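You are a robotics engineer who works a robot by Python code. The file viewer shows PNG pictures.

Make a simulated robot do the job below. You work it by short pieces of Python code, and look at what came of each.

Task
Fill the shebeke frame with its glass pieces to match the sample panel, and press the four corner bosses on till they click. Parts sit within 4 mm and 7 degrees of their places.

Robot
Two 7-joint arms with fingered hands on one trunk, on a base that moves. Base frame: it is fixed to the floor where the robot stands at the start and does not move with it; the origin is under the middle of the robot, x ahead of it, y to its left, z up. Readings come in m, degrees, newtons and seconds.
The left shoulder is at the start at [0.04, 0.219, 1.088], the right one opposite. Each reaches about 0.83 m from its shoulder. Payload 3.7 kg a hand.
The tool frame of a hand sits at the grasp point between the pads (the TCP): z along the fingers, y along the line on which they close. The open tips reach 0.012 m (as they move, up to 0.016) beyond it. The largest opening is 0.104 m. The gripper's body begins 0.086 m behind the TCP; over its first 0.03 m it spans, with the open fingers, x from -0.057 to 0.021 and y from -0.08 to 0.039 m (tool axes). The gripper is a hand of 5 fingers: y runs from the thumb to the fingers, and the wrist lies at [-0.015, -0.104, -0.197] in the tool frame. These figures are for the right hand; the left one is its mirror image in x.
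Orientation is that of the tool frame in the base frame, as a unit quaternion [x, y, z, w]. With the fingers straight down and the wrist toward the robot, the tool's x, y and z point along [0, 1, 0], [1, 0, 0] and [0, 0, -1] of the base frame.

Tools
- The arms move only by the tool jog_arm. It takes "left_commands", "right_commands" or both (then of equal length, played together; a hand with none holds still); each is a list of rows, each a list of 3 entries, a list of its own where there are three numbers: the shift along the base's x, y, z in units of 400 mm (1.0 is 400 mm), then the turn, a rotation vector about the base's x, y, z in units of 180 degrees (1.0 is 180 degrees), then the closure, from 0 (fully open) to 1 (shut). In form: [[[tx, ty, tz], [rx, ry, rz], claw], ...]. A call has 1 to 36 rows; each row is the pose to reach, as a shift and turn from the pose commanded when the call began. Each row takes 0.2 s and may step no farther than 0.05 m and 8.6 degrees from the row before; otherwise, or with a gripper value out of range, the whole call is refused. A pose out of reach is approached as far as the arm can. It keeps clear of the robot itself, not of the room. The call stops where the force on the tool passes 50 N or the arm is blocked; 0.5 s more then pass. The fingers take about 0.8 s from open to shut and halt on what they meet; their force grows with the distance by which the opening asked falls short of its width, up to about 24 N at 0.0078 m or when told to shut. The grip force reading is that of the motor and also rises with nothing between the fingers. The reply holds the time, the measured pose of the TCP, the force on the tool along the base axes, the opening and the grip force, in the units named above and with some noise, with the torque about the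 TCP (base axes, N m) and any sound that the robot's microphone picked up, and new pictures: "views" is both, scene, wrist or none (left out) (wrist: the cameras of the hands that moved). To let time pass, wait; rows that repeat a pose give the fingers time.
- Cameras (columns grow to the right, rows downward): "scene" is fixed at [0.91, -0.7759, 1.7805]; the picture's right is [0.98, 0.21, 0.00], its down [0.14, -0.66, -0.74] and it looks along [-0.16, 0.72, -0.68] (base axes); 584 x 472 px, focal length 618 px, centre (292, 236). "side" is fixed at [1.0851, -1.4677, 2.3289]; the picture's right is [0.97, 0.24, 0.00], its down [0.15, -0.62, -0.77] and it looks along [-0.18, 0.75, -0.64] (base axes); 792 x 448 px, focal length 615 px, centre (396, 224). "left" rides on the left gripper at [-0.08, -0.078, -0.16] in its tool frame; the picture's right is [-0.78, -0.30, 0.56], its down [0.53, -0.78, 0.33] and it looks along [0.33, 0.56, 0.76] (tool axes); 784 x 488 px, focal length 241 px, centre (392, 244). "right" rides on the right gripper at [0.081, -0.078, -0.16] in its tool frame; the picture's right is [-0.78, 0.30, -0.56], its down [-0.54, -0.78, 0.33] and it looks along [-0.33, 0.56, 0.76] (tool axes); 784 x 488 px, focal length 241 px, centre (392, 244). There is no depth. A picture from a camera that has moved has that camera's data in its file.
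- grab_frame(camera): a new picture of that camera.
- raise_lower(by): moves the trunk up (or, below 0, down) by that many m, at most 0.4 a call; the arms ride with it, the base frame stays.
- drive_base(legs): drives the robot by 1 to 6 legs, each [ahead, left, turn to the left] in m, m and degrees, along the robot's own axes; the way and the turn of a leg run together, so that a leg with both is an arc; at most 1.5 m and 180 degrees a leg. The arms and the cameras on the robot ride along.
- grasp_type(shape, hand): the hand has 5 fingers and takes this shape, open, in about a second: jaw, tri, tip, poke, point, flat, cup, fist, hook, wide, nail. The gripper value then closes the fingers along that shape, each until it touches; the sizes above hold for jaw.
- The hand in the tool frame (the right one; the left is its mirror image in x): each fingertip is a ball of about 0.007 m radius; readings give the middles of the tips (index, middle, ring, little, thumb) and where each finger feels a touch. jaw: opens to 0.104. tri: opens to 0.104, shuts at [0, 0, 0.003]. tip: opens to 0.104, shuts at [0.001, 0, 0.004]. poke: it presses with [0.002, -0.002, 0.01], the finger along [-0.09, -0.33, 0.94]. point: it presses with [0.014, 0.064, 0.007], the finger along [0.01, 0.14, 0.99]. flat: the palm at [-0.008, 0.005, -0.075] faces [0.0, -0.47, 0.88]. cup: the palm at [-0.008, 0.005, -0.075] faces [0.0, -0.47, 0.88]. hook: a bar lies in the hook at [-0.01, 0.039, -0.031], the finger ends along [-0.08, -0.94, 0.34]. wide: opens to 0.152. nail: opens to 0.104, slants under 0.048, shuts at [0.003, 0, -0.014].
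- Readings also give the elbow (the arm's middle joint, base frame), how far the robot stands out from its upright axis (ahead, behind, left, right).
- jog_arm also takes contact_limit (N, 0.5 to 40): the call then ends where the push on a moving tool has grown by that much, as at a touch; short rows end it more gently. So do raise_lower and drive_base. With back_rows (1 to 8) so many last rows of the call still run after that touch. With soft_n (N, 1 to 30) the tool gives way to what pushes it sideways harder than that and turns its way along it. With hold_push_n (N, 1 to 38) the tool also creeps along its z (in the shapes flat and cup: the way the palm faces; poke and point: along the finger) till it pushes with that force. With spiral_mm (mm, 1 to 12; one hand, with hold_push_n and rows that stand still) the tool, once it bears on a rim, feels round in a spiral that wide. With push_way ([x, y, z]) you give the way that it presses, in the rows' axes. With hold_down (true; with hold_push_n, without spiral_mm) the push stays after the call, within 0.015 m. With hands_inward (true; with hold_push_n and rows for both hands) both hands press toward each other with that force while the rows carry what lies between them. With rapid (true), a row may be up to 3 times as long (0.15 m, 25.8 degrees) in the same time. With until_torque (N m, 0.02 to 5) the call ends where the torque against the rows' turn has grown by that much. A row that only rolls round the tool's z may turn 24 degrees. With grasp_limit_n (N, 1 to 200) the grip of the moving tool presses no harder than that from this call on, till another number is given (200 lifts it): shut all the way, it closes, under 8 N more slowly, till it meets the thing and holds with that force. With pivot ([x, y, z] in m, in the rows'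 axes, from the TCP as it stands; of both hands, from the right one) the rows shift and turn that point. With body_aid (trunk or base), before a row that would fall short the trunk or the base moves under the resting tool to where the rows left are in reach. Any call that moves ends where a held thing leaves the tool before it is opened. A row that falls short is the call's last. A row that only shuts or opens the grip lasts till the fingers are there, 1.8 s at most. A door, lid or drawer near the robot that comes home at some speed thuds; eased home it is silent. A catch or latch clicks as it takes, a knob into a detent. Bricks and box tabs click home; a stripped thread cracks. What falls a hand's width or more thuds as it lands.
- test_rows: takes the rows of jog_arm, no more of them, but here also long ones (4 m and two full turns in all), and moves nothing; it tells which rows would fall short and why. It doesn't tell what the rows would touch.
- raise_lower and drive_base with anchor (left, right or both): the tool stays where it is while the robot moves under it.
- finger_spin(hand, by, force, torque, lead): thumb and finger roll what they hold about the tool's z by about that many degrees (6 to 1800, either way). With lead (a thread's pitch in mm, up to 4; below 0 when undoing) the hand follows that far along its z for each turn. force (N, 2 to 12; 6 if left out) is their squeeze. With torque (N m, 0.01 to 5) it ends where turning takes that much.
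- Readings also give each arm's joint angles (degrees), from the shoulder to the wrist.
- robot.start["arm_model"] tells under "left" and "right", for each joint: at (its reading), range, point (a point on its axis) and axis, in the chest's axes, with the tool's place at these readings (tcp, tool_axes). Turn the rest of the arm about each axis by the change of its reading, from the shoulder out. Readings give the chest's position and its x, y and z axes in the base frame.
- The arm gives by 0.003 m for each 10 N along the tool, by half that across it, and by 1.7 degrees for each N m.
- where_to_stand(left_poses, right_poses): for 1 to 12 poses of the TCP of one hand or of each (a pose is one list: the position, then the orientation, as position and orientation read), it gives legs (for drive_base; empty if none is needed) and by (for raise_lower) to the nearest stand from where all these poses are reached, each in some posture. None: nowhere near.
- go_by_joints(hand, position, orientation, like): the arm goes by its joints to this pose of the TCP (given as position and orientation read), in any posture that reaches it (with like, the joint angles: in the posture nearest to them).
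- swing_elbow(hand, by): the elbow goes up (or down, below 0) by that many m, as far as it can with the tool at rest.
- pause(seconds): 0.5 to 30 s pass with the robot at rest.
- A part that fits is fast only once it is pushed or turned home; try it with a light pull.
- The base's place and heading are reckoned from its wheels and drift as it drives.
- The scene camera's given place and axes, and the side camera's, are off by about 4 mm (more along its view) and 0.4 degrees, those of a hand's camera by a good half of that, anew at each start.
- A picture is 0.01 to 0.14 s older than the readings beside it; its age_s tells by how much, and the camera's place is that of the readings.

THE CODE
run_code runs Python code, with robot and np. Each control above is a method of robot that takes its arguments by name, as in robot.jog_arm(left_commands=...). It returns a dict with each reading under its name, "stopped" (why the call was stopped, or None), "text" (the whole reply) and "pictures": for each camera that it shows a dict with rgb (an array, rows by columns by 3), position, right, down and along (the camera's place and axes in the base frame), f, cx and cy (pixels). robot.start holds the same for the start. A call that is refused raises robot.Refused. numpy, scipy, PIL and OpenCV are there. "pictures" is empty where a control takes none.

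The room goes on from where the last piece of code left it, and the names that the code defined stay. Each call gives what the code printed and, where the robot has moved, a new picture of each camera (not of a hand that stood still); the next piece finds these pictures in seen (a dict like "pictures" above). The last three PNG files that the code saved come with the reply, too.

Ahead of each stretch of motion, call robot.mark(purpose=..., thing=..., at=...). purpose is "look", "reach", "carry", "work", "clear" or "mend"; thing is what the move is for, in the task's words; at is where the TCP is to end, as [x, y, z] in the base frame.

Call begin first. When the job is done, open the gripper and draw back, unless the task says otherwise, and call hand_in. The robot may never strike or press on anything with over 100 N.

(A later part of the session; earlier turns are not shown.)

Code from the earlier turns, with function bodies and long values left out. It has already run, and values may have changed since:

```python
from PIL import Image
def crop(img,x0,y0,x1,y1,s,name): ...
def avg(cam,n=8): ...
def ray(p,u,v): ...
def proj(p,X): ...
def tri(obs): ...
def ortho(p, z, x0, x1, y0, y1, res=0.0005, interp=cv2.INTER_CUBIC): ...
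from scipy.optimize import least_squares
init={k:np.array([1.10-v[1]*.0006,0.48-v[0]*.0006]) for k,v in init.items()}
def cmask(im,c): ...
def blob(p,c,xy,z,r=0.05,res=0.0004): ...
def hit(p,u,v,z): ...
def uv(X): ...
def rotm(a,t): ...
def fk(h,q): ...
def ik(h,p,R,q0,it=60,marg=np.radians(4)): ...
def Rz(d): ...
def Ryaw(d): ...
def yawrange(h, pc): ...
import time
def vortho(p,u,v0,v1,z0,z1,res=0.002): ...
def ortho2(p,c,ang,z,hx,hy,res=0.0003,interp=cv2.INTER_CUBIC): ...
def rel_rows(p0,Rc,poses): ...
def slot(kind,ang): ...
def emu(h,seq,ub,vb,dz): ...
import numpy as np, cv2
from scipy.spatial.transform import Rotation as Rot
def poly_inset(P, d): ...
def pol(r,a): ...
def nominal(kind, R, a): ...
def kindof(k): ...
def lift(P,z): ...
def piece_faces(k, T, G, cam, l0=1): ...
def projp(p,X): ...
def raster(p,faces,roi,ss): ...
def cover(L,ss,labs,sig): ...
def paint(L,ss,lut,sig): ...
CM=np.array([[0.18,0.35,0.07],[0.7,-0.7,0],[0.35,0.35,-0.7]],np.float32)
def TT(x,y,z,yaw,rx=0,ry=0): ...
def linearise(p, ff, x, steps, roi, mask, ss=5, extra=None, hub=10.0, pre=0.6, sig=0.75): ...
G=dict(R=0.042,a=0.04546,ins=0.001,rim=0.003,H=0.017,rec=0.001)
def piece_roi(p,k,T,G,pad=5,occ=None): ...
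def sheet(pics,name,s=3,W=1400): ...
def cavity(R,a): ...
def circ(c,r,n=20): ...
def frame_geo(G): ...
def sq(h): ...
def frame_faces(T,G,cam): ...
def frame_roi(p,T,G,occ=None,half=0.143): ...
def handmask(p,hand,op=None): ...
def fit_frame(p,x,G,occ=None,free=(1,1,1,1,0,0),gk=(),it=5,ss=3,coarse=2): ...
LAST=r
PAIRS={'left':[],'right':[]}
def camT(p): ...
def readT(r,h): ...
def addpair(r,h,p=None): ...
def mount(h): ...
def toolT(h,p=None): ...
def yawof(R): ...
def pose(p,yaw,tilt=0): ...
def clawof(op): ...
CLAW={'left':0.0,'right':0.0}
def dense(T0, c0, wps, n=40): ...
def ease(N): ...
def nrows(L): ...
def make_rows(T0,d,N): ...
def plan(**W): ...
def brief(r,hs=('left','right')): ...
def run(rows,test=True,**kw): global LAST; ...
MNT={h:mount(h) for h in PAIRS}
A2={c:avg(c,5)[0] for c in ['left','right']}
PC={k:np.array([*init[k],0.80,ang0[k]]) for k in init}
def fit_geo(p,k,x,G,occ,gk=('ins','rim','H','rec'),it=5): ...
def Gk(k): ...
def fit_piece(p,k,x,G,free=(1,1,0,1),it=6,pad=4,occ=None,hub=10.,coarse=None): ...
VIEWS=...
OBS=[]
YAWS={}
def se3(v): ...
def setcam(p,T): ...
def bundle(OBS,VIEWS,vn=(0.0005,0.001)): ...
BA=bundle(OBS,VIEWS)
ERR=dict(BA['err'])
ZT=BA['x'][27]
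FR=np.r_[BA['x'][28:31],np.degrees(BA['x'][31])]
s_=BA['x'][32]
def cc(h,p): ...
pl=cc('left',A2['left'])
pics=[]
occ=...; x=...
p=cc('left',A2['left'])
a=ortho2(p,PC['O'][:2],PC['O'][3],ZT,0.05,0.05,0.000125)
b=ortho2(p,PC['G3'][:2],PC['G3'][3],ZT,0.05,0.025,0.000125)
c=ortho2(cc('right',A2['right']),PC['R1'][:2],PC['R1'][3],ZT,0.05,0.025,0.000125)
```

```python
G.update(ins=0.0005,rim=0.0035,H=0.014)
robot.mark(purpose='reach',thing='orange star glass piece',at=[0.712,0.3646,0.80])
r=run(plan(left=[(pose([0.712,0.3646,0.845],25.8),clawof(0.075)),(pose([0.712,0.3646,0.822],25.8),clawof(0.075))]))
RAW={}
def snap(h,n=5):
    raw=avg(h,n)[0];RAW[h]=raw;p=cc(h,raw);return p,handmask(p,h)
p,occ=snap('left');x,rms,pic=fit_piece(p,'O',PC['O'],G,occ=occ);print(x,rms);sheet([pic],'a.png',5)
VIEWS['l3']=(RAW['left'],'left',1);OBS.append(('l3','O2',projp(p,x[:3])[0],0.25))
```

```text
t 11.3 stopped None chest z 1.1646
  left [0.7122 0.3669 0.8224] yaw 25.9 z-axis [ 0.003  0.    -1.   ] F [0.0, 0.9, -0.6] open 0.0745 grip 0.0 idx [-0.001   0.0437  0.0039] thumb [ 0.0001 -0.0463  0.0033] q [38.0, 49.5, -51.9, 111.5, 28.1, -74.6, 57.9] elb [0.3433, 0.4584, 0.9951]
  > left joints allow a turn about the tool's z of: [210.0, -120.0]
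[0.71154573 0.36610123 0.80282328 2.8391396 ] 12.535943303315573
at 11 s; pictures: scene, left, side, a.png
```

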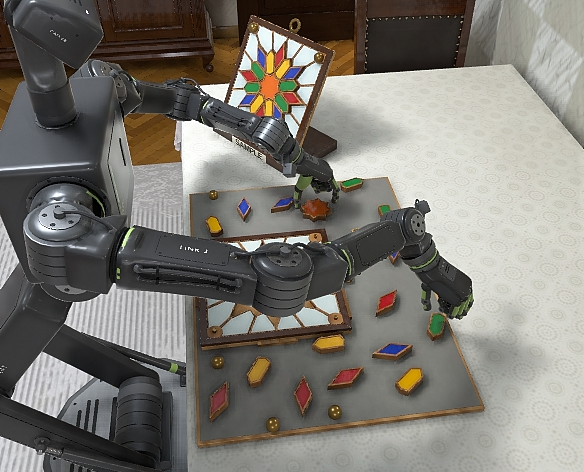

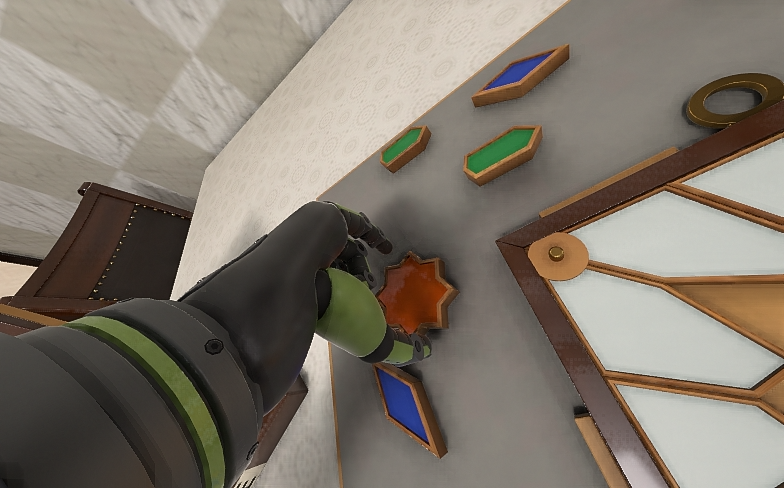

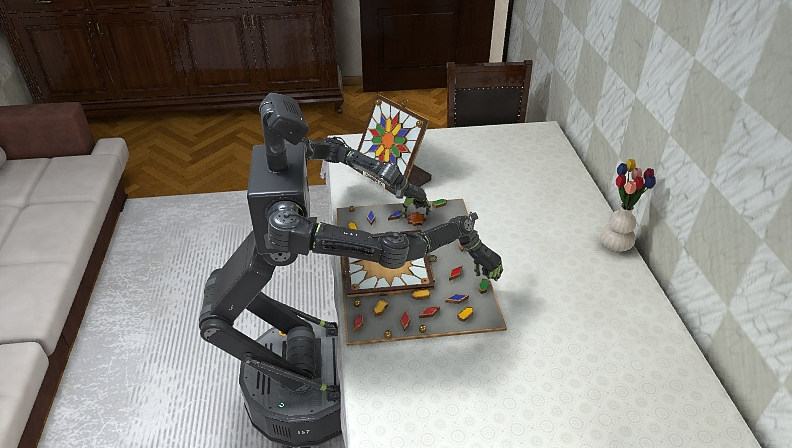

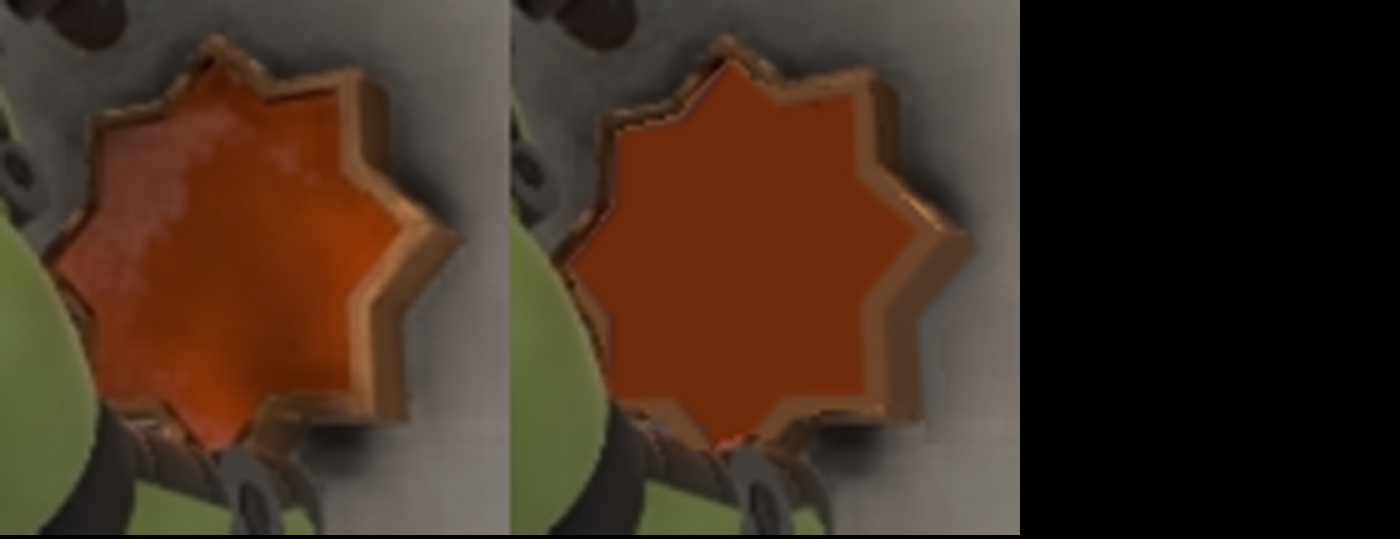

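```python
lib4=r'''
import scipy.sparse as sp, scipy.sparse.linalg as spl
def lin2(p,ff,x,steps,roi,mask,ss=5,cell=14,hub=8.,pre=0.6,sig=0.72,lam=1.0,band=4):
    x0,y0,x1,y1=roi;h,w=y1-y0,x1-x0
    im=cv2.GaussianBlur(p['rgb'][y0:y1,x0:x1].astype(np.float32),(0,0),pre)@CM.T
    L=raster(p,ff(x),roi,ss);labs=np.nonzero(np.bincount(L.ravel(),minlength=256))[0];K=len(labs)
    idx=np.full(256,-1);idx[labs]=np.arange(K)
    pix=((np.arange(h*ss)//ss)[:,None]*w+(np.arange(w*ss)//ss)[None]).astype(np.int32)
    C=np.bincount((idx[L]*(h*w)+pix).ravel(),minlength=K*h*w).reshape(K,h,w).astype(np.float32)/ss**2
    edge=(C.max(0)<0.999).astype(np.uint8)
    for k in range(K): C[k]=cv2.GaussianBlur(C[k],(0,0),sig)
    m=mask&(cv2.dilate(edge,np.ones((2*band+1,)*2,np.uint8))>0)
    rr,c_=np.nonzero(m);N=len(rr)
    if N<50: return None
    gy,gx=rr/cell,c_/cell;iy,ix=gy.astype(int),gx.astype(int);fy,fx=gy-iy,gx-ix;ny,nx=h//cell+2,w//cell+2
    Bi=np.stack([iy*nx+ix,iy*nx+ix+1,(iy+1)*nx+ix,(iy+1)*nx+ix+1],1);Bw=np.stack([(1-fy)*(1-fx),(1-fy)*fx,fy*(1-fx),fy*fx],1)
    Cm=C[:,rr,c_];kk,nn=np.nonzero(Cm>0.003);cv_=Cm[kk,nn]
    cols=(kk[:,None]*(ny*nx)+Bi[nn]).ravel();used,inv=np.unique(cols,return_inverse=True)
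    A=sp.csr_matrix((np.r_[cv_,(cv_[:,None]*Bw[nn]).ravel()],(np.r_[nn,np.repeat(nn,4)],np.r_[kk,K+inv])),shape=(N,K+len(used)))
    y=im[rr,c_].astype(float);ym=y.mean(0);y=y-ym;wt=np.ones(N);reg=sp.diags(np.r_[np.full(K,0.05),np.full(len(used),lam)])
    for it in range(3):
        Aw=A.multiply(wt[:,None]).tocsr();lu=spl.splu((Aw.T@A+reg).tocsc());col=lu.solve(Aw.T@y)
        r=y-A@col;e=np.linalg.norm(r,axis=1)
        if it<2: wt=1/(1+(e/hub)**2)
    grid=np.zeros((K*ny*nx,3));grid[used]=col[K:];grid=grid.reshape(K,ny*nx,3)+col[:K,None]
    def colour(l,py,px):
        k=idx[l];gy,gx=py/cell,px/cell;iy,ix=gy.astype(int),gx.astype(int);fy,fx=(gy-iy)[:,None],(gx-ix)[:,None];b=iy*nx+ix
        return (1-fy)*((1-fx)*grid[k,b]+fx*grid[k,b+1])+fy*((1-fx)*grid[k,b+nx]+fx*grid[k,b+nx+1])
    J=np.zeros((len(x),N,3))
    for i,s in enumerate(steps):
        if s==0: continue
        d=np.zeros(len(x));d[i]=s;La=raster(p,ff(x+d),roi,ss).ravel();Lb=raster(p,ff(x-d),roi,ss).ravel()
        q=np.nonzero(La!=Lb)[0];q=q[(idx[La[q]]>=0)&(idx[Lb[q]]>=0)];pp=pix.ravel()[q];py,px=pp//w,pp%w
        dv=colour(La[q],py,px)-colour(Lb[q],py,px)
        g=np.stack([np.bincount(pp,dv[:,j],h*w) for j in range(3)],-1).reshape(h,w,3).astype(np.float32)/ss**2
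        g=cv2.GaussianBlur(g,(0,0),sig)[rr,c_].astype(float)/(2*s);J[i]=g-A@lu.solve(Aw.T@g)
    sw=np.sqrt(wt)[:,None];J=(J*sw).reshape(len(x),-1);rw=(r*sw).ravel()
    syn=im*0.6;syn[rr,c_]=A@col+ym;Ci=np.linalg.inv(CM)
    return J@J.T,J@rw,float(np.sqrt(np.mean(np.minimum(e,3*hub)**2))),(np.clip(im@Ci.T,0,255).astype(np.uint8),np.clip(syn@Ci.T,0,255).astype(np.uint8))
def solve2(p,ff,x,st,roif,it,coarse,ss=5,cell=14):
    x=np.array(x,float);fr=st>0;A=None
    for i in range(it):
        rr=roif(x)
        if rr is None: return None,99,None,None
        big=i<coarse
        o=lin2(p,ff,x,st,rr[0],rr[1],ss,cell*3 if big else cell,hub=16 if big else 8,pre=1.5 if big else .6,sig=1.55 if big else .72,lam=20 if big else 1,band=6 if big else 3)
        if o is None: return None,99,None,None
        A,b,rms,pic=o
        dx=1.2*np.linalg.solve(A[np.ix_(fr,fr)]+np.diag(10/st[fr]**2),b[fr]);x[fr]+=dx
        if not big and i>coarse and np.abs(dx/st[fr]).max()<0.04: break
    return x,rms,pic,A
def fitp(p,k,x,occ=None,free=(1,1,0,1),it=10,coarse=2,pad=4,gk=(),others=()):
    n=len(x);x=np.r_[x,[G[q] for q in gk]];sca=np.linalg.norm(x[:3]-p['position'])/p['f']
    st=np.r_[np.array([.4*sca,.4*sca,.4*sca,np.degrees(.4*sca/0.03),np.degrees(.4*sca/0.02),np.degrees(.4*sca/0.02)])[:n]*free,[.4*sca]*len(gk)]
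    def ff(x):
        g=dict(G);g.update(zip(gk,x[n:]));return piece_faces(k,TT(*x[:n]),g,p['position'])[0]
    return solve2(p,ff,x,st,lambda x:piece_roi(p,k,TT(*x[:n]),G,pad,occ),it,coarse)
def fitf(p,x,occ=None,free=(1,1,0,1,0,0),it=8,coarse=2,gk=(),rmax=None):
    x=np.r_[x,[G[q] for q in gk]];sca=0.25/p['f']*max(1,(p['position'][2]-0.8)/0.2);sa=np.degrees(.5*sca/0.1)
    st=np.r_[np.array([.5*sca,.5*sca,.5*sca,sa,sa,sa])*free,[.5*sca]*len(gk)]
    def ff(x):
        g=dict(G);g.update(zip(gk,x[6:]));return frame_faces(TT(*x[:6]),g,p['position'])
    rr=frame_roi(p,TT(*x[:6]),G,occ,half=0.129)
    return solve2(p,ff,x,st,lambda x:rr,it,coarse,ss=3,cell=24)
def fingermask(p,h,r):
    m=handmask(p,h).astype(np.uint8);T=toolT(h,RAW[h]);ft=np.array(r[h+'_fingertips']);fl=(lambda u:u) if h=='left' else (lambda u:784-u)
    for i,base,rad in [(0,(352,222),0.0085),(4,(372,345),0.0105)]:
        X=(T@np.r_[ft[i],1])[:3];q=projp(p,X)[0];rp=rad*p['f']/((X-p['position'])@p['along'])
        cv2.line(m,(int(q[0]),int(q[1])),(int(fl(base[0])),base[1]),1,int(2*rp+2))
    return m>0
def snap(h,n=5):
    raw=avg(h,n)[0];RAW[h]=raw;p=cc(h,raw);return p,fingermask(p,h,LAST)
'''
open('lib4.py','w').write(lib4);exec(lib4)
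t=time.time()
p,occ=snap('left');pics=[]
for k in ['O','B3','G3','G2','B1']:
    x,rms,pic,A=fitp(p,k,PC[k],occ);print(k,np.round(x,4),np.round((x-PC[k])[:2]*1000,2),rms);pics.append(pic)
x,rms,pic,A=fitf(p,[*FR,0,0],occ,gk=('g0','b1','b2','dep','wr'));print(np.round(x,4),FR,rms,time.time()-t);pics.append(pic)
sheet(pics,'a.png',3,1700)
for h in PAIRS: print(h,np.round(np.array(PAIRS[h])[:,:3,3]*1000,1))
```

```text
O [0.7119 0.3669 0.8028 3.3226] [-0.15  2.17] 3.9270279675030118
B3 [ 0.6316  0.3712  0.8028 51.007 ] [0.89 1.91] 5.824657088238942
G3 [  0.8309   0.2868   0.8028 -73.0616] [0.23 2.25] 4.312170706223781
G2 [  0.8836   0.3882   0.8028 -67.2431] [0.46 2.07] 6.643109037174116
B1 [ 0.9121  0.2644  0.8028 95.5332] [0.27 2.29] 4.637161690836602
[6.60400e-01 1.01100e-01 8.03800e-01 2.06248e+01 0.00000e+00 0.00000e+00
 5.00000e-04 3.30000e-03 3.20000e-03 8.00000e-03 3.00000e-04] [ 0.6597212   0.09879409  0.80379447 20.63448183] 9.217526729757047 15.62416672706604
left [[ -79.9  -79.1 -159.2]
 [ -80.1  -78.8 -158. ]
 [ -81.2  -77.4 -157.3]
 [ -78.6  -77.6 -158.2]]
right [[  80.1  -78.1 -158.7]
 [  80.1  -77.9 -161.1]
 [  81.2  -77.1 -159.5]
 [  81.2  -77.  -159.6]]
at 11 s; pictures: a.png
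```

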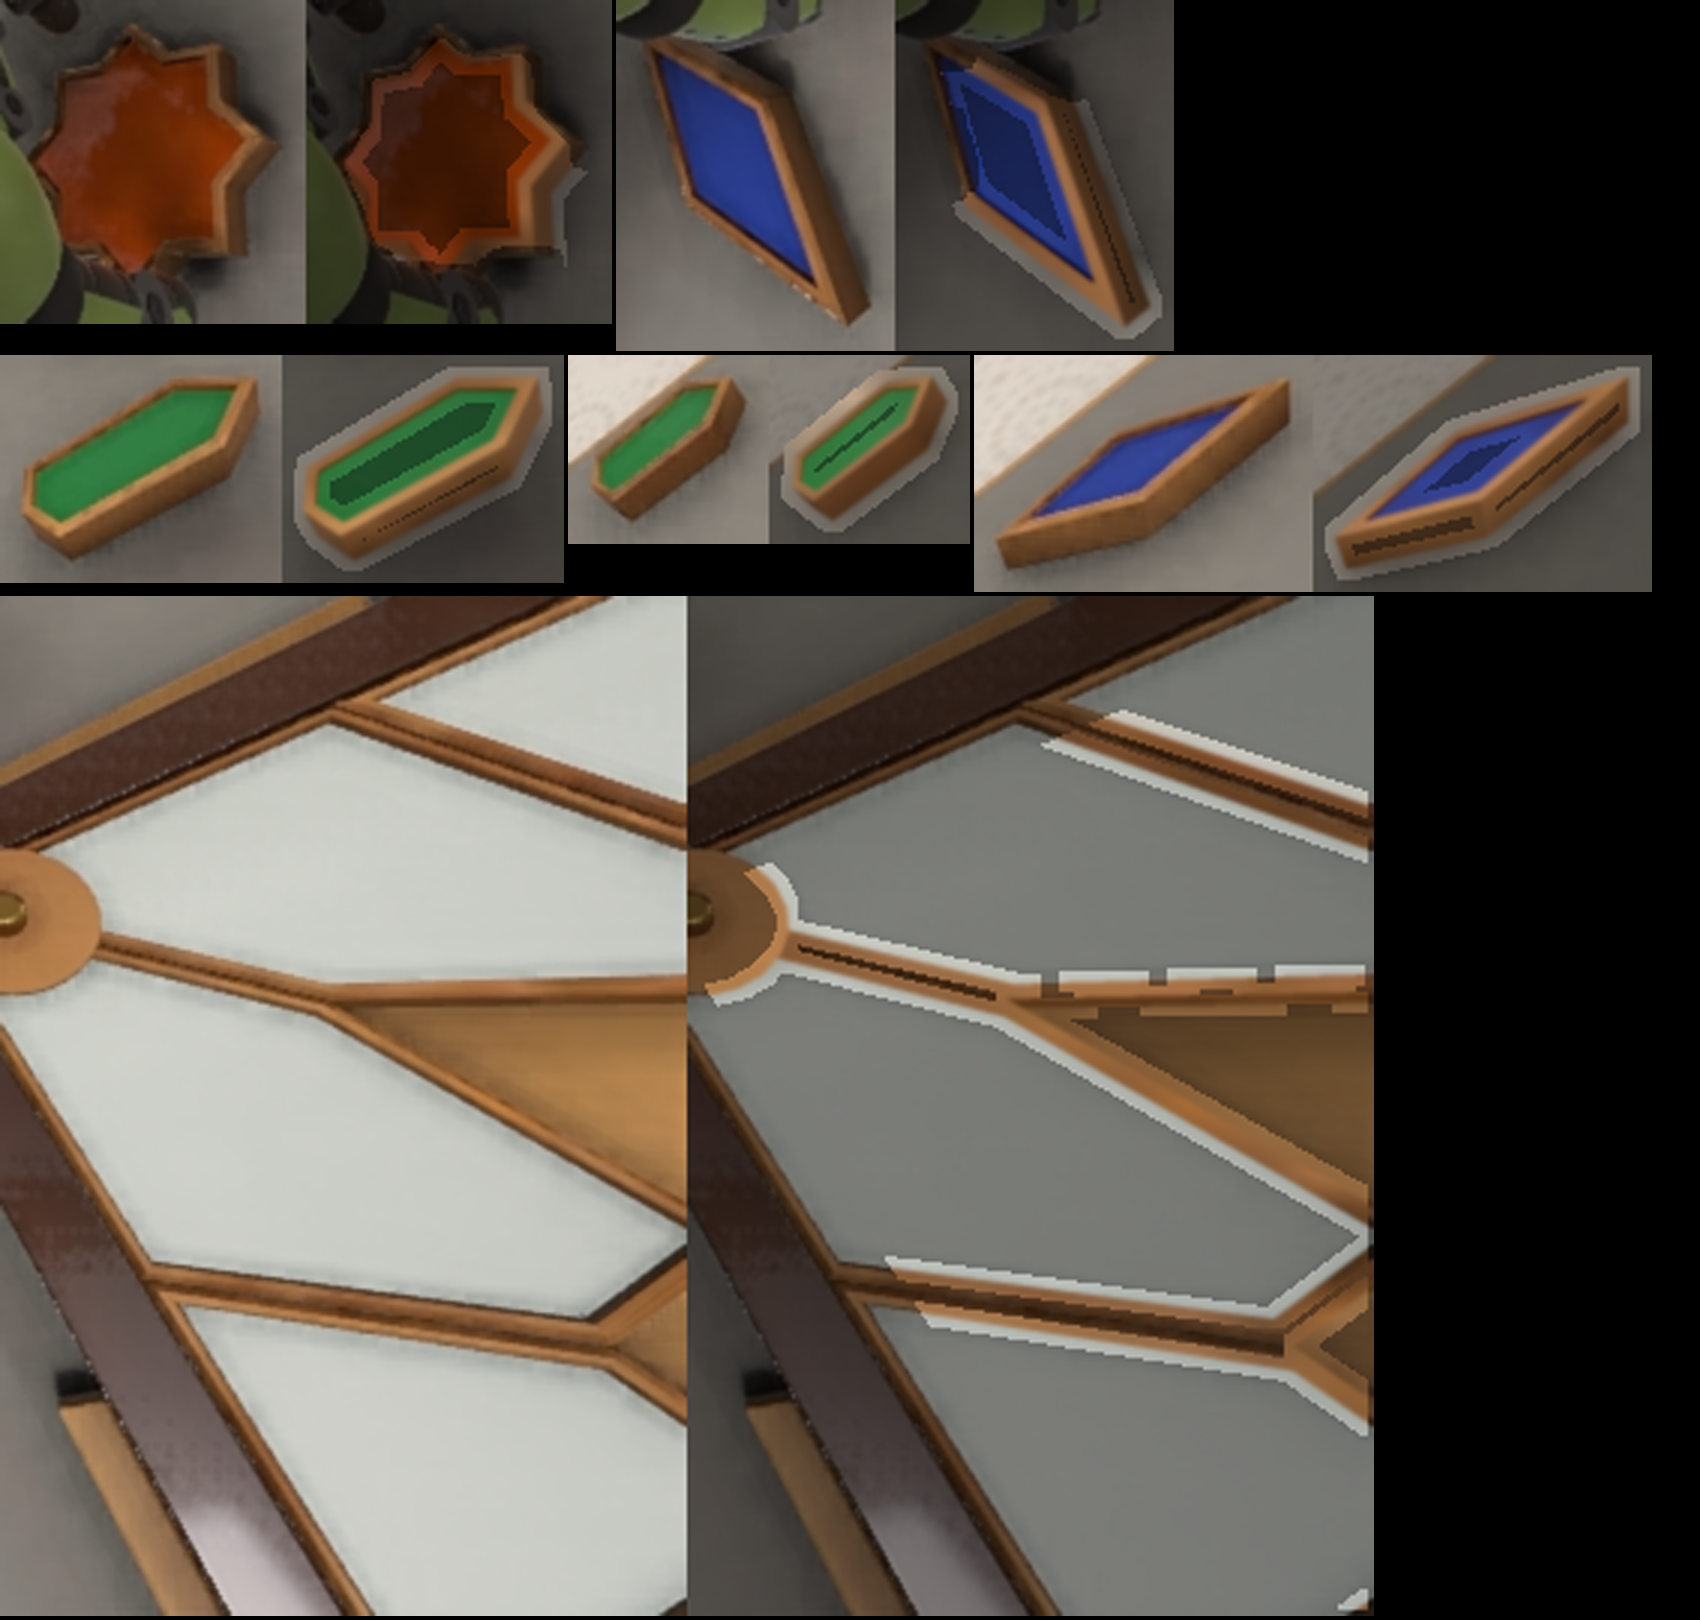

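```python
for h in MNT: MNT[h]=mount(h)
MNT['left'][:3,3]=[-0.080,-0.078,-0.1597];MNT['right'][:3,3]=[0.0808,-0.078,-0.1598]
print(LAST['left_position'],toolT('left')[:3,3],LAST['right_position'],toolT('right')[:3,3])
CMD={'left':pose([0.712,0.3646,0.8212],25.8),'right':pose([1.0248,0.0625,0.8492],-8)}
HP=np.array([(0,488),(0,325),(180,290),(280,212),(315,196),(345,203),(365,238),(380,272),(380,295),(388,330),(380,365),(345,360),(315,342),(308,375),(268,420),(255,488)])
def fingermask(p,h,r):
    hsv=cv2.cvtColor(cv2.GaussianBlur(p['rgb'],(0,0),1.0),cv2.COLOR_RGB2HSV).astype(int)
    m=((hsv[...,0]>30)&(hsv[...,0]<50)&(hsv[...,1]>80)).astype(np.uint8);m=cv2.morphologyEx(m,cv2.MORPH_OPEN,np.ones((5,5)));m=cv2.dilate(m,np.ones((7,7)))
    fl=(lambda u:u) if h=='left' else (lambda u:784-u)
    cv2.fillPoly(m,[np.c_[fl(HP[:,0]),HP[:,1]].astype(np.int32)],1)
    T=camT(p)@np.linalg.inv(MNT[h]@ERR[h]);ft=np.array(r[h+'_fingertips'])
    for i,base,rad in [(0,(350,220),0.0085),(4,(372,342),0.0105)]:
        X=(T@np.r_[ft[i],1])[:3];q=projp(p,X)[0];rp=rad*p['f']/((X-p['position'])@p['along'])
        cv2.line(m,(int(q[0]),int(q[1])),(int(fl(base[0])),base[1]),1,int(2*rp+2))
    return m>0
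def snap(h,n=5):
    raw=avg(h,n)[0];RAW[h]=raw;p=setcam(raw,CMD[h]@MNT[h]@ERR[h]);return p,fingermask(p,h,LAST)
def plan(**W):
    D={h:dense(CMD[h],CLAW[h],W[h]) for h in W};N=max(nrows(D[h][2][-1]) for h in W)
    return {h+'_commands':make_rows(CMD[h],D[h],N) for h in W}
def direct(h,poses): return {h+'_commands':rel_rows(CMD[h][:3,3],CMD[h][:3,:3],[(T[:3,3],T[:3,:3],c) for T,c in poses])}
def shifted(T,d):
    T=T.copy();T[:3,3]+=d;return T
def measured(h,r):
    a,b=readT(r,h),toolT(h);T=a.copy();T[:3,3]=(a[:3,3]+b[:3,3])/2;T[:3,:3]=Rot.from_matrix([a[:3,:3],b[:3,:3]]).mean().as_matrix();return T
def brief(r,hs=('left','right')):
    print('t',r['time'],'stopped',r['stopped'],'chest z',r['chest position'][2])
    for h in hs:
        T=CMD[h];ft=np.array(r[h+'_fingertips']);M=toolT(h)
        print(' ',h,'cmd',np.round(T[:3,3],4),'yaw %.1f'%yawof(T[:3,:3]),'read-cmd',np.round((r[h+'_position']-T[:3,3])*1000,1),'cam-cmd',np.round((M[:3,3]-T[:3,3])*1000,1),np.round(np.degrees(Rot.from_matrix(M[:3,:3]@T[:3,:3].T).as_rotvec()),2))
        print('     F',r[h+'_ft_force'],'open',r[h+'_opening'],'grip',r[h+'_gripper_force'],'idx',ft[0],'thumb',ft[4],'q',r[h+'_joint angles'],'elb',r[h+'_elbow'])
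    known=('time','left_','right_','trunk travel','robot x','stands out','chest ')
    for l in r['text'].split('\n'):
        if (not l.startswith(known) or 'touch' in l) and 'joints allow' not in l: print('  >',l)
def run(rows,test=True,**kw):
    global LAST
    if test:
        t=robot.test_rows(**rows)['text']
        if not t.startswith('every row'): print('NOT RUN:',t);return None
    r=robot.jog_arm(**rows,**kw);LAST=r
    for h in ('left','right'):
        if h+'_commands' in rows:
            e=rows[h+'_commands'][-1];CLAW[h]=e[2]
            if r['stopped'] or 'hold_push_n' in kw: 
                T=measured(h,r);CMD[h]=T
            else:
                T=CMD[h].copy();T[:3,3]+=np.array(e[0])*0.4;T[:3,:3]=Rot.from_rotvec(np.array(e[1])*np.pi).as_matrix()@T[:3,:3];CMD[h]=T
        addpair(r,h)
    brief(r,[k[:-9] for k in rows]);return r
T0=CMD['left']
r=run(direct('left',[(shifted(T0,[0,0,-d/1000]),CLAW['left']) for d in [5,10,14,17,19,20.3,21.3,22.3,23.3,24.3,25.3,26.3,27.3]]),contact_limit=2.0)
print(r['text'])
p,occ=snap('left')
for k in ['O','B3','G3','B1']:
    x,rms,pic,A=fitp(p,k,PC[k],occ);print(k,np.round(x,4),np.round((x-PC[k])[:2]*1000,2),rms)
x,rms,pic,A=fitf(p,[*FR,0,0],occ,free=(1,1,1,1,0,0));print(np.round(x,4),FR,rms)
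```

```text
[0.7112, 0.3649, 0.8225] [0.71123106 0.3664122  0.82117566] [1.0245, 0.0621, 0.8492] [1.02550454 0.06223494 0.84907082]
t 13.5 stopped stopped in row 8 (left hand): the force on the tool changed by as much as was asked; the commanded pose now lies on the row's line, as far along as the tool got chest z 1.1659
  left cmd [0.7107 0.3651 0.8022] yaw 25.9 read-cmd [-0.7 -0.2  1. ] cam-cmd [ 0.7  0.2 -1. ] [ 0.04 -0.01 -0.05]
     F [0.0, 0.1, 0.0] open 0.0747 grip 0.0 idx [-0.001   0.0437  0.0039] thumb [ 0.0001 -0.0463  0.0033] q [36.1, 48.8, -52.6, 109.6, 25.9, -72.1, 58.3] elb [0.3408, 0.4558, 0.9867]
  > stopped in row 8 (left hand): the force on the tool changed by as much as was asked; the commanded pose now lies on the row's line, as far along as the tool got
time: 13.5
left_position: [0.71, 0.3649, 0.8032]
left_orientation: [0.53, 0.848, 0.0, 0.001]
left_ft_force: [0.0, 0.1, 0.0]
left_ft_torque: [0.01, 0.02, -0.01]
left_opening: 0.0747
left_gripper_force: 0.0
left_shape: tip
left_fingertips: [[-0.001, 0.0437, 0.0039], [0.0085, -0.0046, -0.0467], [0.0241, -0.0061, -0.0552], [0.0367, -0.0085, -0.0618], [0.0001, -0.0463, 0.0033]]
left_joint angles: [36.1, 48.8, -52.6, 109.6, 25.9, -72.1, 58.3]
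left_elbow: [0.3408, 0.4558, 0.9867]
right_position: [1.0244, 0.062, 0.8494]
right_orientation: [0.754, 0.657, -0.001, 0.001]
right_ft_force: [0.4, -0.6, 0.2]
right_ft_torque: [-0.01, -0.03, -0.05]
right_opening: 0.0458
right_gripper_force: 0.1
right_shape: tip
right_fingertips: [[0.0005, 0.0294, 0.0031], [-0.009, -0.0032, -0.048], [-0.025, -0.0073, -0.0548], [-0.0367, -0.0081, -0.0613], [0.0, -0.0308, 0.002]]
right_joint angles: [80.7, 14.7, -96.6, 51.9, -128.9, 65.6, -101.8]
right_elbow: [0.7493, -0.1691, 1.1058]
left joints allow a turn about the tool's z of: [210.0, -60.0]
trunk travel left (down, up): [-0.395, 0.077]
robot x, y, heading: [0.3269, -0.026, 20.0]
stands out: [0.739, 0.346, 0.526, 0.35]
chest position: [0.3285, -0.0242, 1.1659]
chest axes: [[0.9393, 0.3432, -0.0027], [-0.3432, 0.9393, -0.0008], [0.0023, 0.0017, 1.0]]
stopped in row 8 (left hand): the force on the tool changed by as much as was asked; the commanded pose now lies on the row's line, as far along as the tool got
O [0.7121 0.3665 0.8028 3.1259] [0.08 1.81] 4.373004395107543
B3 [ 0.6308  0.3711  0.8028 50.9647] [0.1  1.82] 5.815292711499789
G3 [  0.8323   0.286    0.8028 -73.0596] [1.61 1.45] 4.829951668061208
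B1 [ 0.9147  0.2631  0.8028 95.5308] [2.83 1.  ] 5.701671456271098
[ 0.6605  0.0998  0.8053 20.7703  0.      0.    ] [ 0.6597212   0.09879409  0.80379447 20.63448183] 10.066510559395027
at 13 s; pictures: scene, left, side
```

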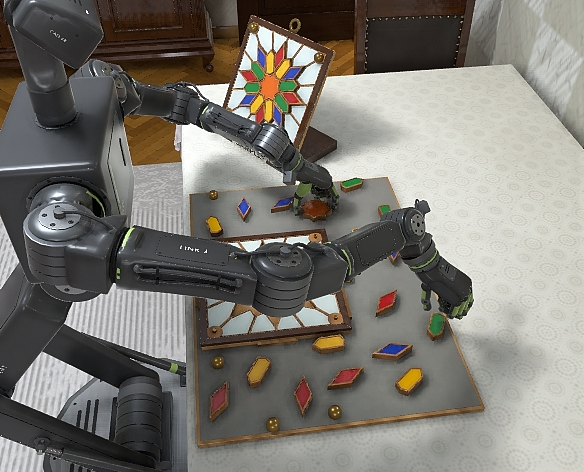

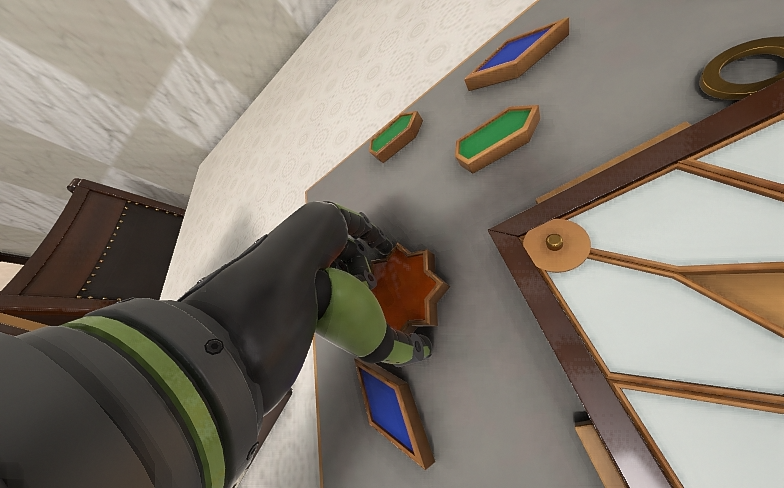

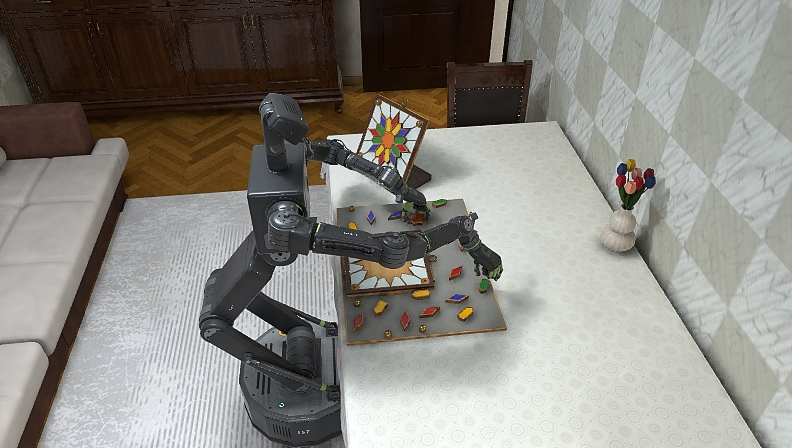

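```python
CMD['left']=pose([0.7107,0.3634,0.8007],25.8)
T1=pose([0.712,0.3647,0.8020],25.8)
r=run(direct('left',[(T1,CLAW['left']),(T1,1.0)]),grasp_limit_n=6)
p,occ=snap('left');pics=[]
for k in ['O','B3','G3','B1']:
    x,rms,pic,A=fitp(p,k,PC[k],occ);print(k,np.round(x,4),np.round((x-PC[k])[:2]*1000,2),rms);pics.append(pic)
sheet(pics,'a.png',4)
GRAB={'left':(RAW['left'],CMD['left'].copy(),LAST)}
```

```text
t 15.1 stopped None chest z 1.1659
  left cmd [0.712  0.3647 0.802 ] yaw 25.8 read-cmd [-0.4  2.4  1. ] cam-cmd [ 0.4  2.5 -0.3] [-0.06 -0.07  0.12]
     F [0.1, 0.1, 0.4] open 0.0578 grip 5.7 idx [0.0001 0.035  0.0041] thumb [ 0.0001 -0.0385  0.0025] q [36.2, 48.8, -52.5, 109.3, 26.2, -72.0, 58.1] elb [0.3425, 0.4539, 0.9874]
  > left_touch: [[0.0021, 0.0303, 0.004], -, -, -, [0.0023, -0.0332, 0.0029]]
O [0.713  0.3648 0.8028 2.8154] [0.9  0.06] 3.6537871794546284
B3 [ 0.6316  0.3687  0.8028 50.6675] [ 0.96 -0.6 ] 5.6518199011350445
G3 [  0.8313   0.2833   0.8028 -73.1246] [ 0.61 -1.2 ] 4.5817939202601705
B1 [ 0.9124  0.2607  0.8028 95.4807] [ 0.57 -1.47] 5.410690713099792
at 15 s; pictures: scene, left, side, a.png
```

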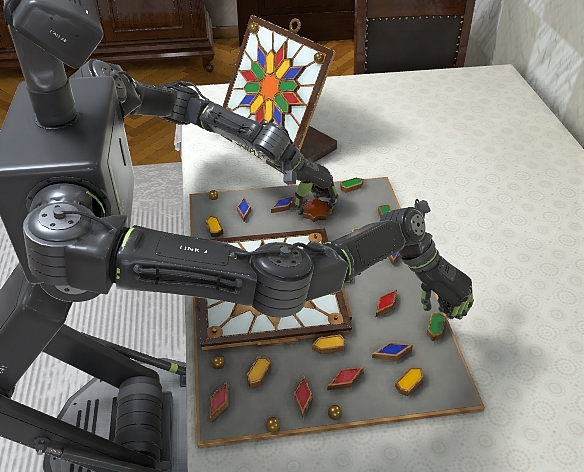

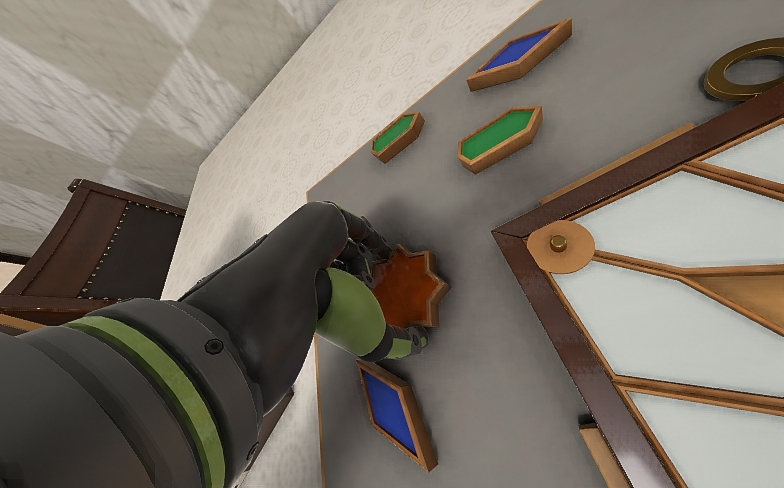

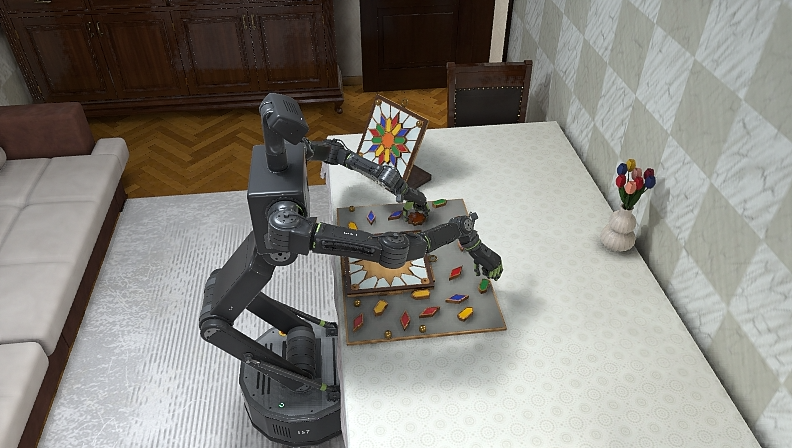

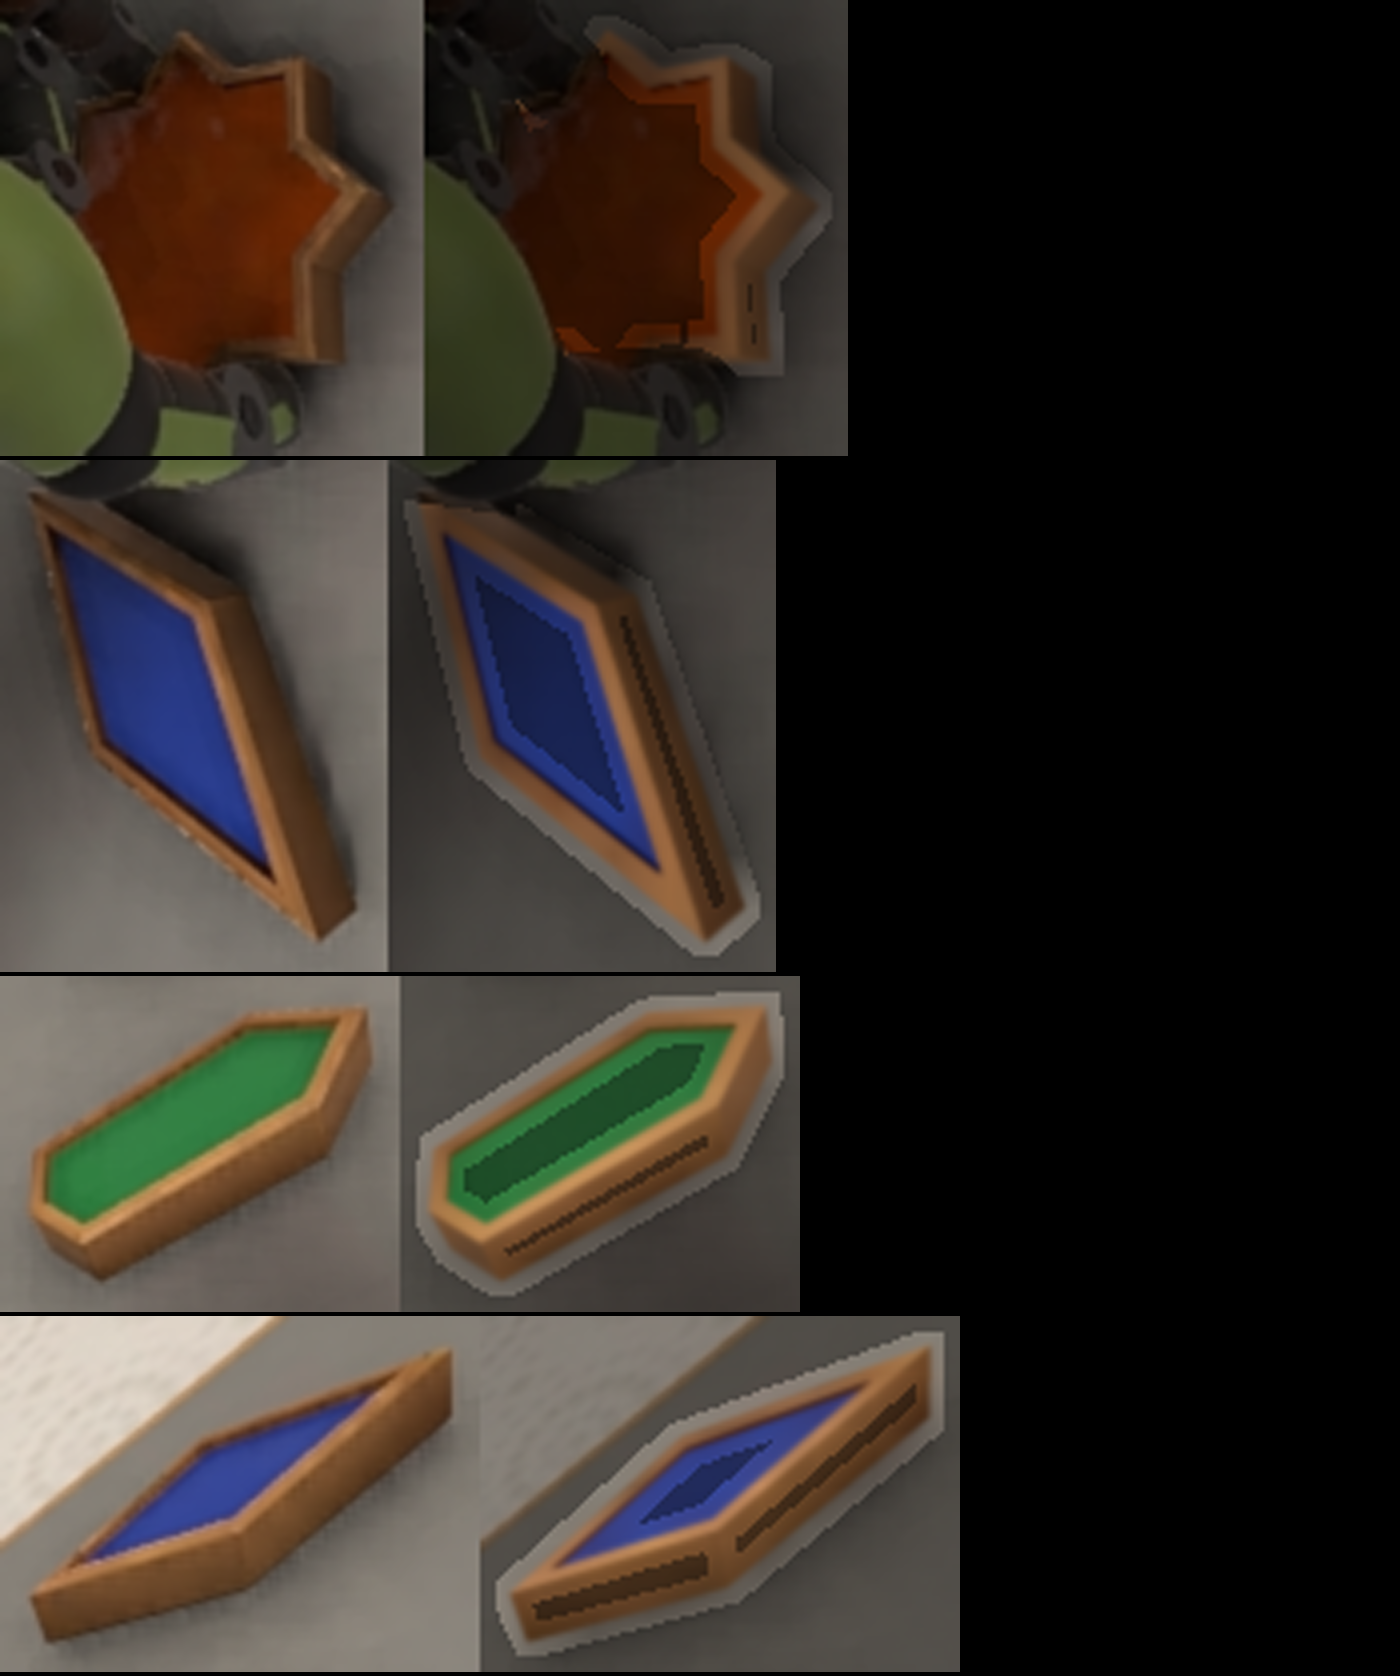

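```python
x,rms,pic,A=fitp(p,'O',PC['O'],occ)
HELD={'left':('O',np.linalg.inv(CMD['left'])@TT(*x))};print(np.round(HELD['left'][1],4))
ZP=FR[2]-0.006+0.014
Tt=TT(FR[0],FR[1],ZP,FR[3]-45)@np.linalg.inv(HELD['left'][1]);print(Tt[:3,3],yawof(Tt[:3,:3]))
robot.mark(purpose='carry',thing='orange star glass piece',at=[float(v) for v in Tt[:3,3]])
r=run(plan(left=[(shifted(CMD['left'],[0,0,0.055]),1),(shifted(Tt,[0,0,0.046]),1),(shifted(Tt,[0,0,0.010]),1)]))
p,occ=snap('left',8)
```

```text
[[-3.905e-01  9.206e-01  0.000e+00 -4.000e-04]
 [ 9.206e-01  3.905e-01  0.000e+00  9.000e-04]
 [ 0.000e+00  0.000e+00 -1.000e+00 -8.000e-04]
 [ 0.000e+00  0.000e+00  0.000e+00  1.000e+00]]
[0.65883568 0.09917371 0.8109712 ] -1.380908136160375
t 17.7 stopped None chest z 1.1653
  left cmd [0.6588 0.0992 0.821 ] yaw -1.4 read-cmd [-0.   0.8  0.7] cam-cmd [-0.7  2.   0.4] [-0.07 -0.12 -0.18]
     F [0.3, 0.2, -1.4] open 0.0576 grip 5.5 idx [0.0001 0.0333 0.0042] thumb [ 0.0001 -0.0385  0.0025] q [38.3, 25.5, -71.8, 126.8, 14.0, -90.6, 58.7] elb [0.4264, 0.3669, 0.9326]
  > left_touch: [[0.0013, 0.0298, 0.0049], -, -, -, [0.0018, -0.0341, 0.0035]]
at 18 s; pictures: scene, left, side
```

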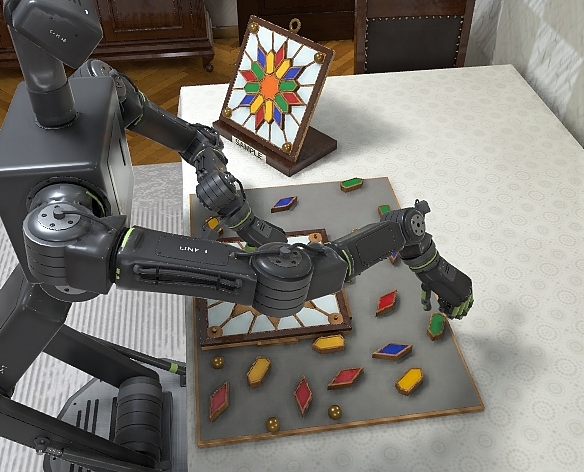

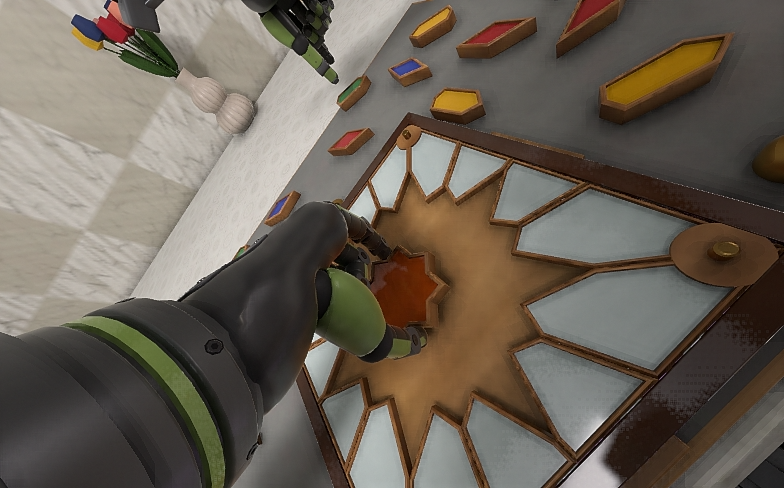

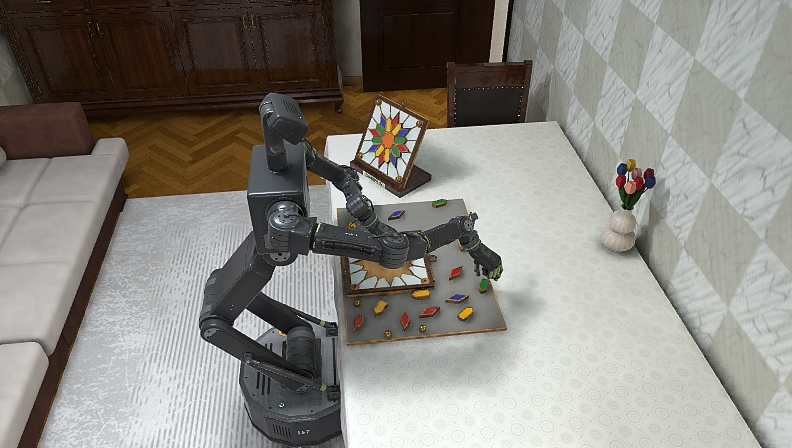

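```python
lib5=r'''
def frame_faces(T,G,cam):
    w=lambda X:X@T[:3,:3].T+T[:3,3]
    Co,W=frame_geo(G);top=w(lift(Co,0));bot=w(lift(Co,-G['dep']));hs=G['hs'];ho=G['ho']
    F=[(1,[w(lift(sq(hs),0))])];sides=[];holes=[w(lift(P,0)) for P in W]
    for i,P in enumerate(W): F+=[(3,[holes[i]]),(30+i,[w(lift(P,-G['wr']))])]
    for i in range(32):
        j=(i+1)%32;e=top[j]-top[i];nn=-np.cross(e,T[:3,2]);m=(top[i]+top[j])/2
        if nn@(cam-m)>0:
            d=Co[j]-Co[i];kk=int(round(np.degrees(np.arctan2(d[1],d[0]))/22.5))%16
            sides.append((-np.linalg.norm(cam-m),10+kk,np.array([top[i],top[j],bot[j],bot[i]])))
    sides.sort(key=lambda s:s[0]);F+=[(s[1],[s[2]]) for s in sides]
    F.append((2,[w(lift(sq(hs+0.008),0)),top]+holes))
    C=cavity(G['R'],G['a'])
    for i in range(16):
        a=C[2*i];b=a/np.abs(a).max()*(hs+0.003);n=np.array([-a[1],a[0]])/np.linalg.norm(a)*G['gap'];a=a*(1+0.001/np.linalg.norm(a))
        F.append((50+i,[w(lift(np.array([a-n,b-n,b+n,a+n]),-0.0003))]))
    for c in sq(G['pin']):
        F.append((4,[w(lift(circ(c,G['pr'],40),G['ph']))]))
    return F
def pmask(p,k,T,pad=3):
    Hh,Ww=p['rgb'].shape[:2]
    m=(raster(p,piece_faces(k,T,G,p['position'])[0],(0,0,Ww,Hh),1)>0).astype(np.uint8)
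    return cv2.dilate(m,cv2.getStructuringElement(cv2.MORPH_ELLIPSE,(2*pad+1,)*2))>0
def xof(T):
    yaw=np.degrees(np.arctan2(T[1,0],T[0,0]));rv=np.degrees(Rot.from_matrix(Rz(-yaw)@T[:3,:3]).as_rotvec())
    return np.r_[T[:3,3],yaw,rv[:2]]
'''
open('lib5.py','w').write(lib5);exec(lib5)
G.update(gap=0.0006,wr=0.0008,g0=0.0005,b1=0.0032,b2=0.0032)
Th=CMD['left']@HELD['left'][1]
o2=occ|pmask(p,'O',Th)
t=time.time()
x,rms,pic,A=fitf(p,[*FR,0,0],o2,free=(1,1,1,1,1,1),it=6);print(np.round(x,4),rms)
gk=('R','g0','b1','b2','dep','wr','pr','pin','gap')
x,rms,pic,A=fitf(p,x,o2,free=(1,1,1,1,1,1),gk=gk,coarse=0,it=10);print(np.round(x[:6],4),dict(zip(gk,np.round(x[6:]*1000,2).tolist())),rms,time.time()-t)
sheet([pic],'a.png',2,1900)
xs,rms,pic,A=fitp(p,'O',xof(Th)[:4],occ);print(np.round(xs,4),xof(Th),rms);pics=[pic]
xs,rms,pic,A=fitp(p,'O',xof(Th),occ,free=(1,1,1,1,1,1));print(np.round(xs,4),rms);pics.append(pic)
pics.append((GRAB['left'][0]['rgb'][230:350,350:460],p['rgb'][230:350,350:460]))
sheet(pics,'b.png',5)
```

```text
[ 6.6280e-01  9.7700e-02  8.0390e-01  2.0801e+01  1.9670e-01 -3.4000e-03] 5.6970341111065395
[ 0.6627  0.0976  0.8046 20.8228  0.1592  0.0727] {'R': 39.97, 'g0': 0.34, 'b1': 3.02, 'b2': 2.82, 'dep': 7.49, 'wr': 1.77, 'pr': 15.68, 'pin': 121.85, 'gap': 0.75} 5.289035039959627 27.95305895805359
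[  0.6593   0.0994   0.8218 -24.1038] [  0.6597212    0.09879409   0.82179447 -24.36551817   0.
   0.        ] 3.7131722979266244
[  0.6589   0.0988   0.8245 -24.1414   3.3954  -0.3534] 3.390813717108419
at 18 s; pictures: a.png, b.png
```

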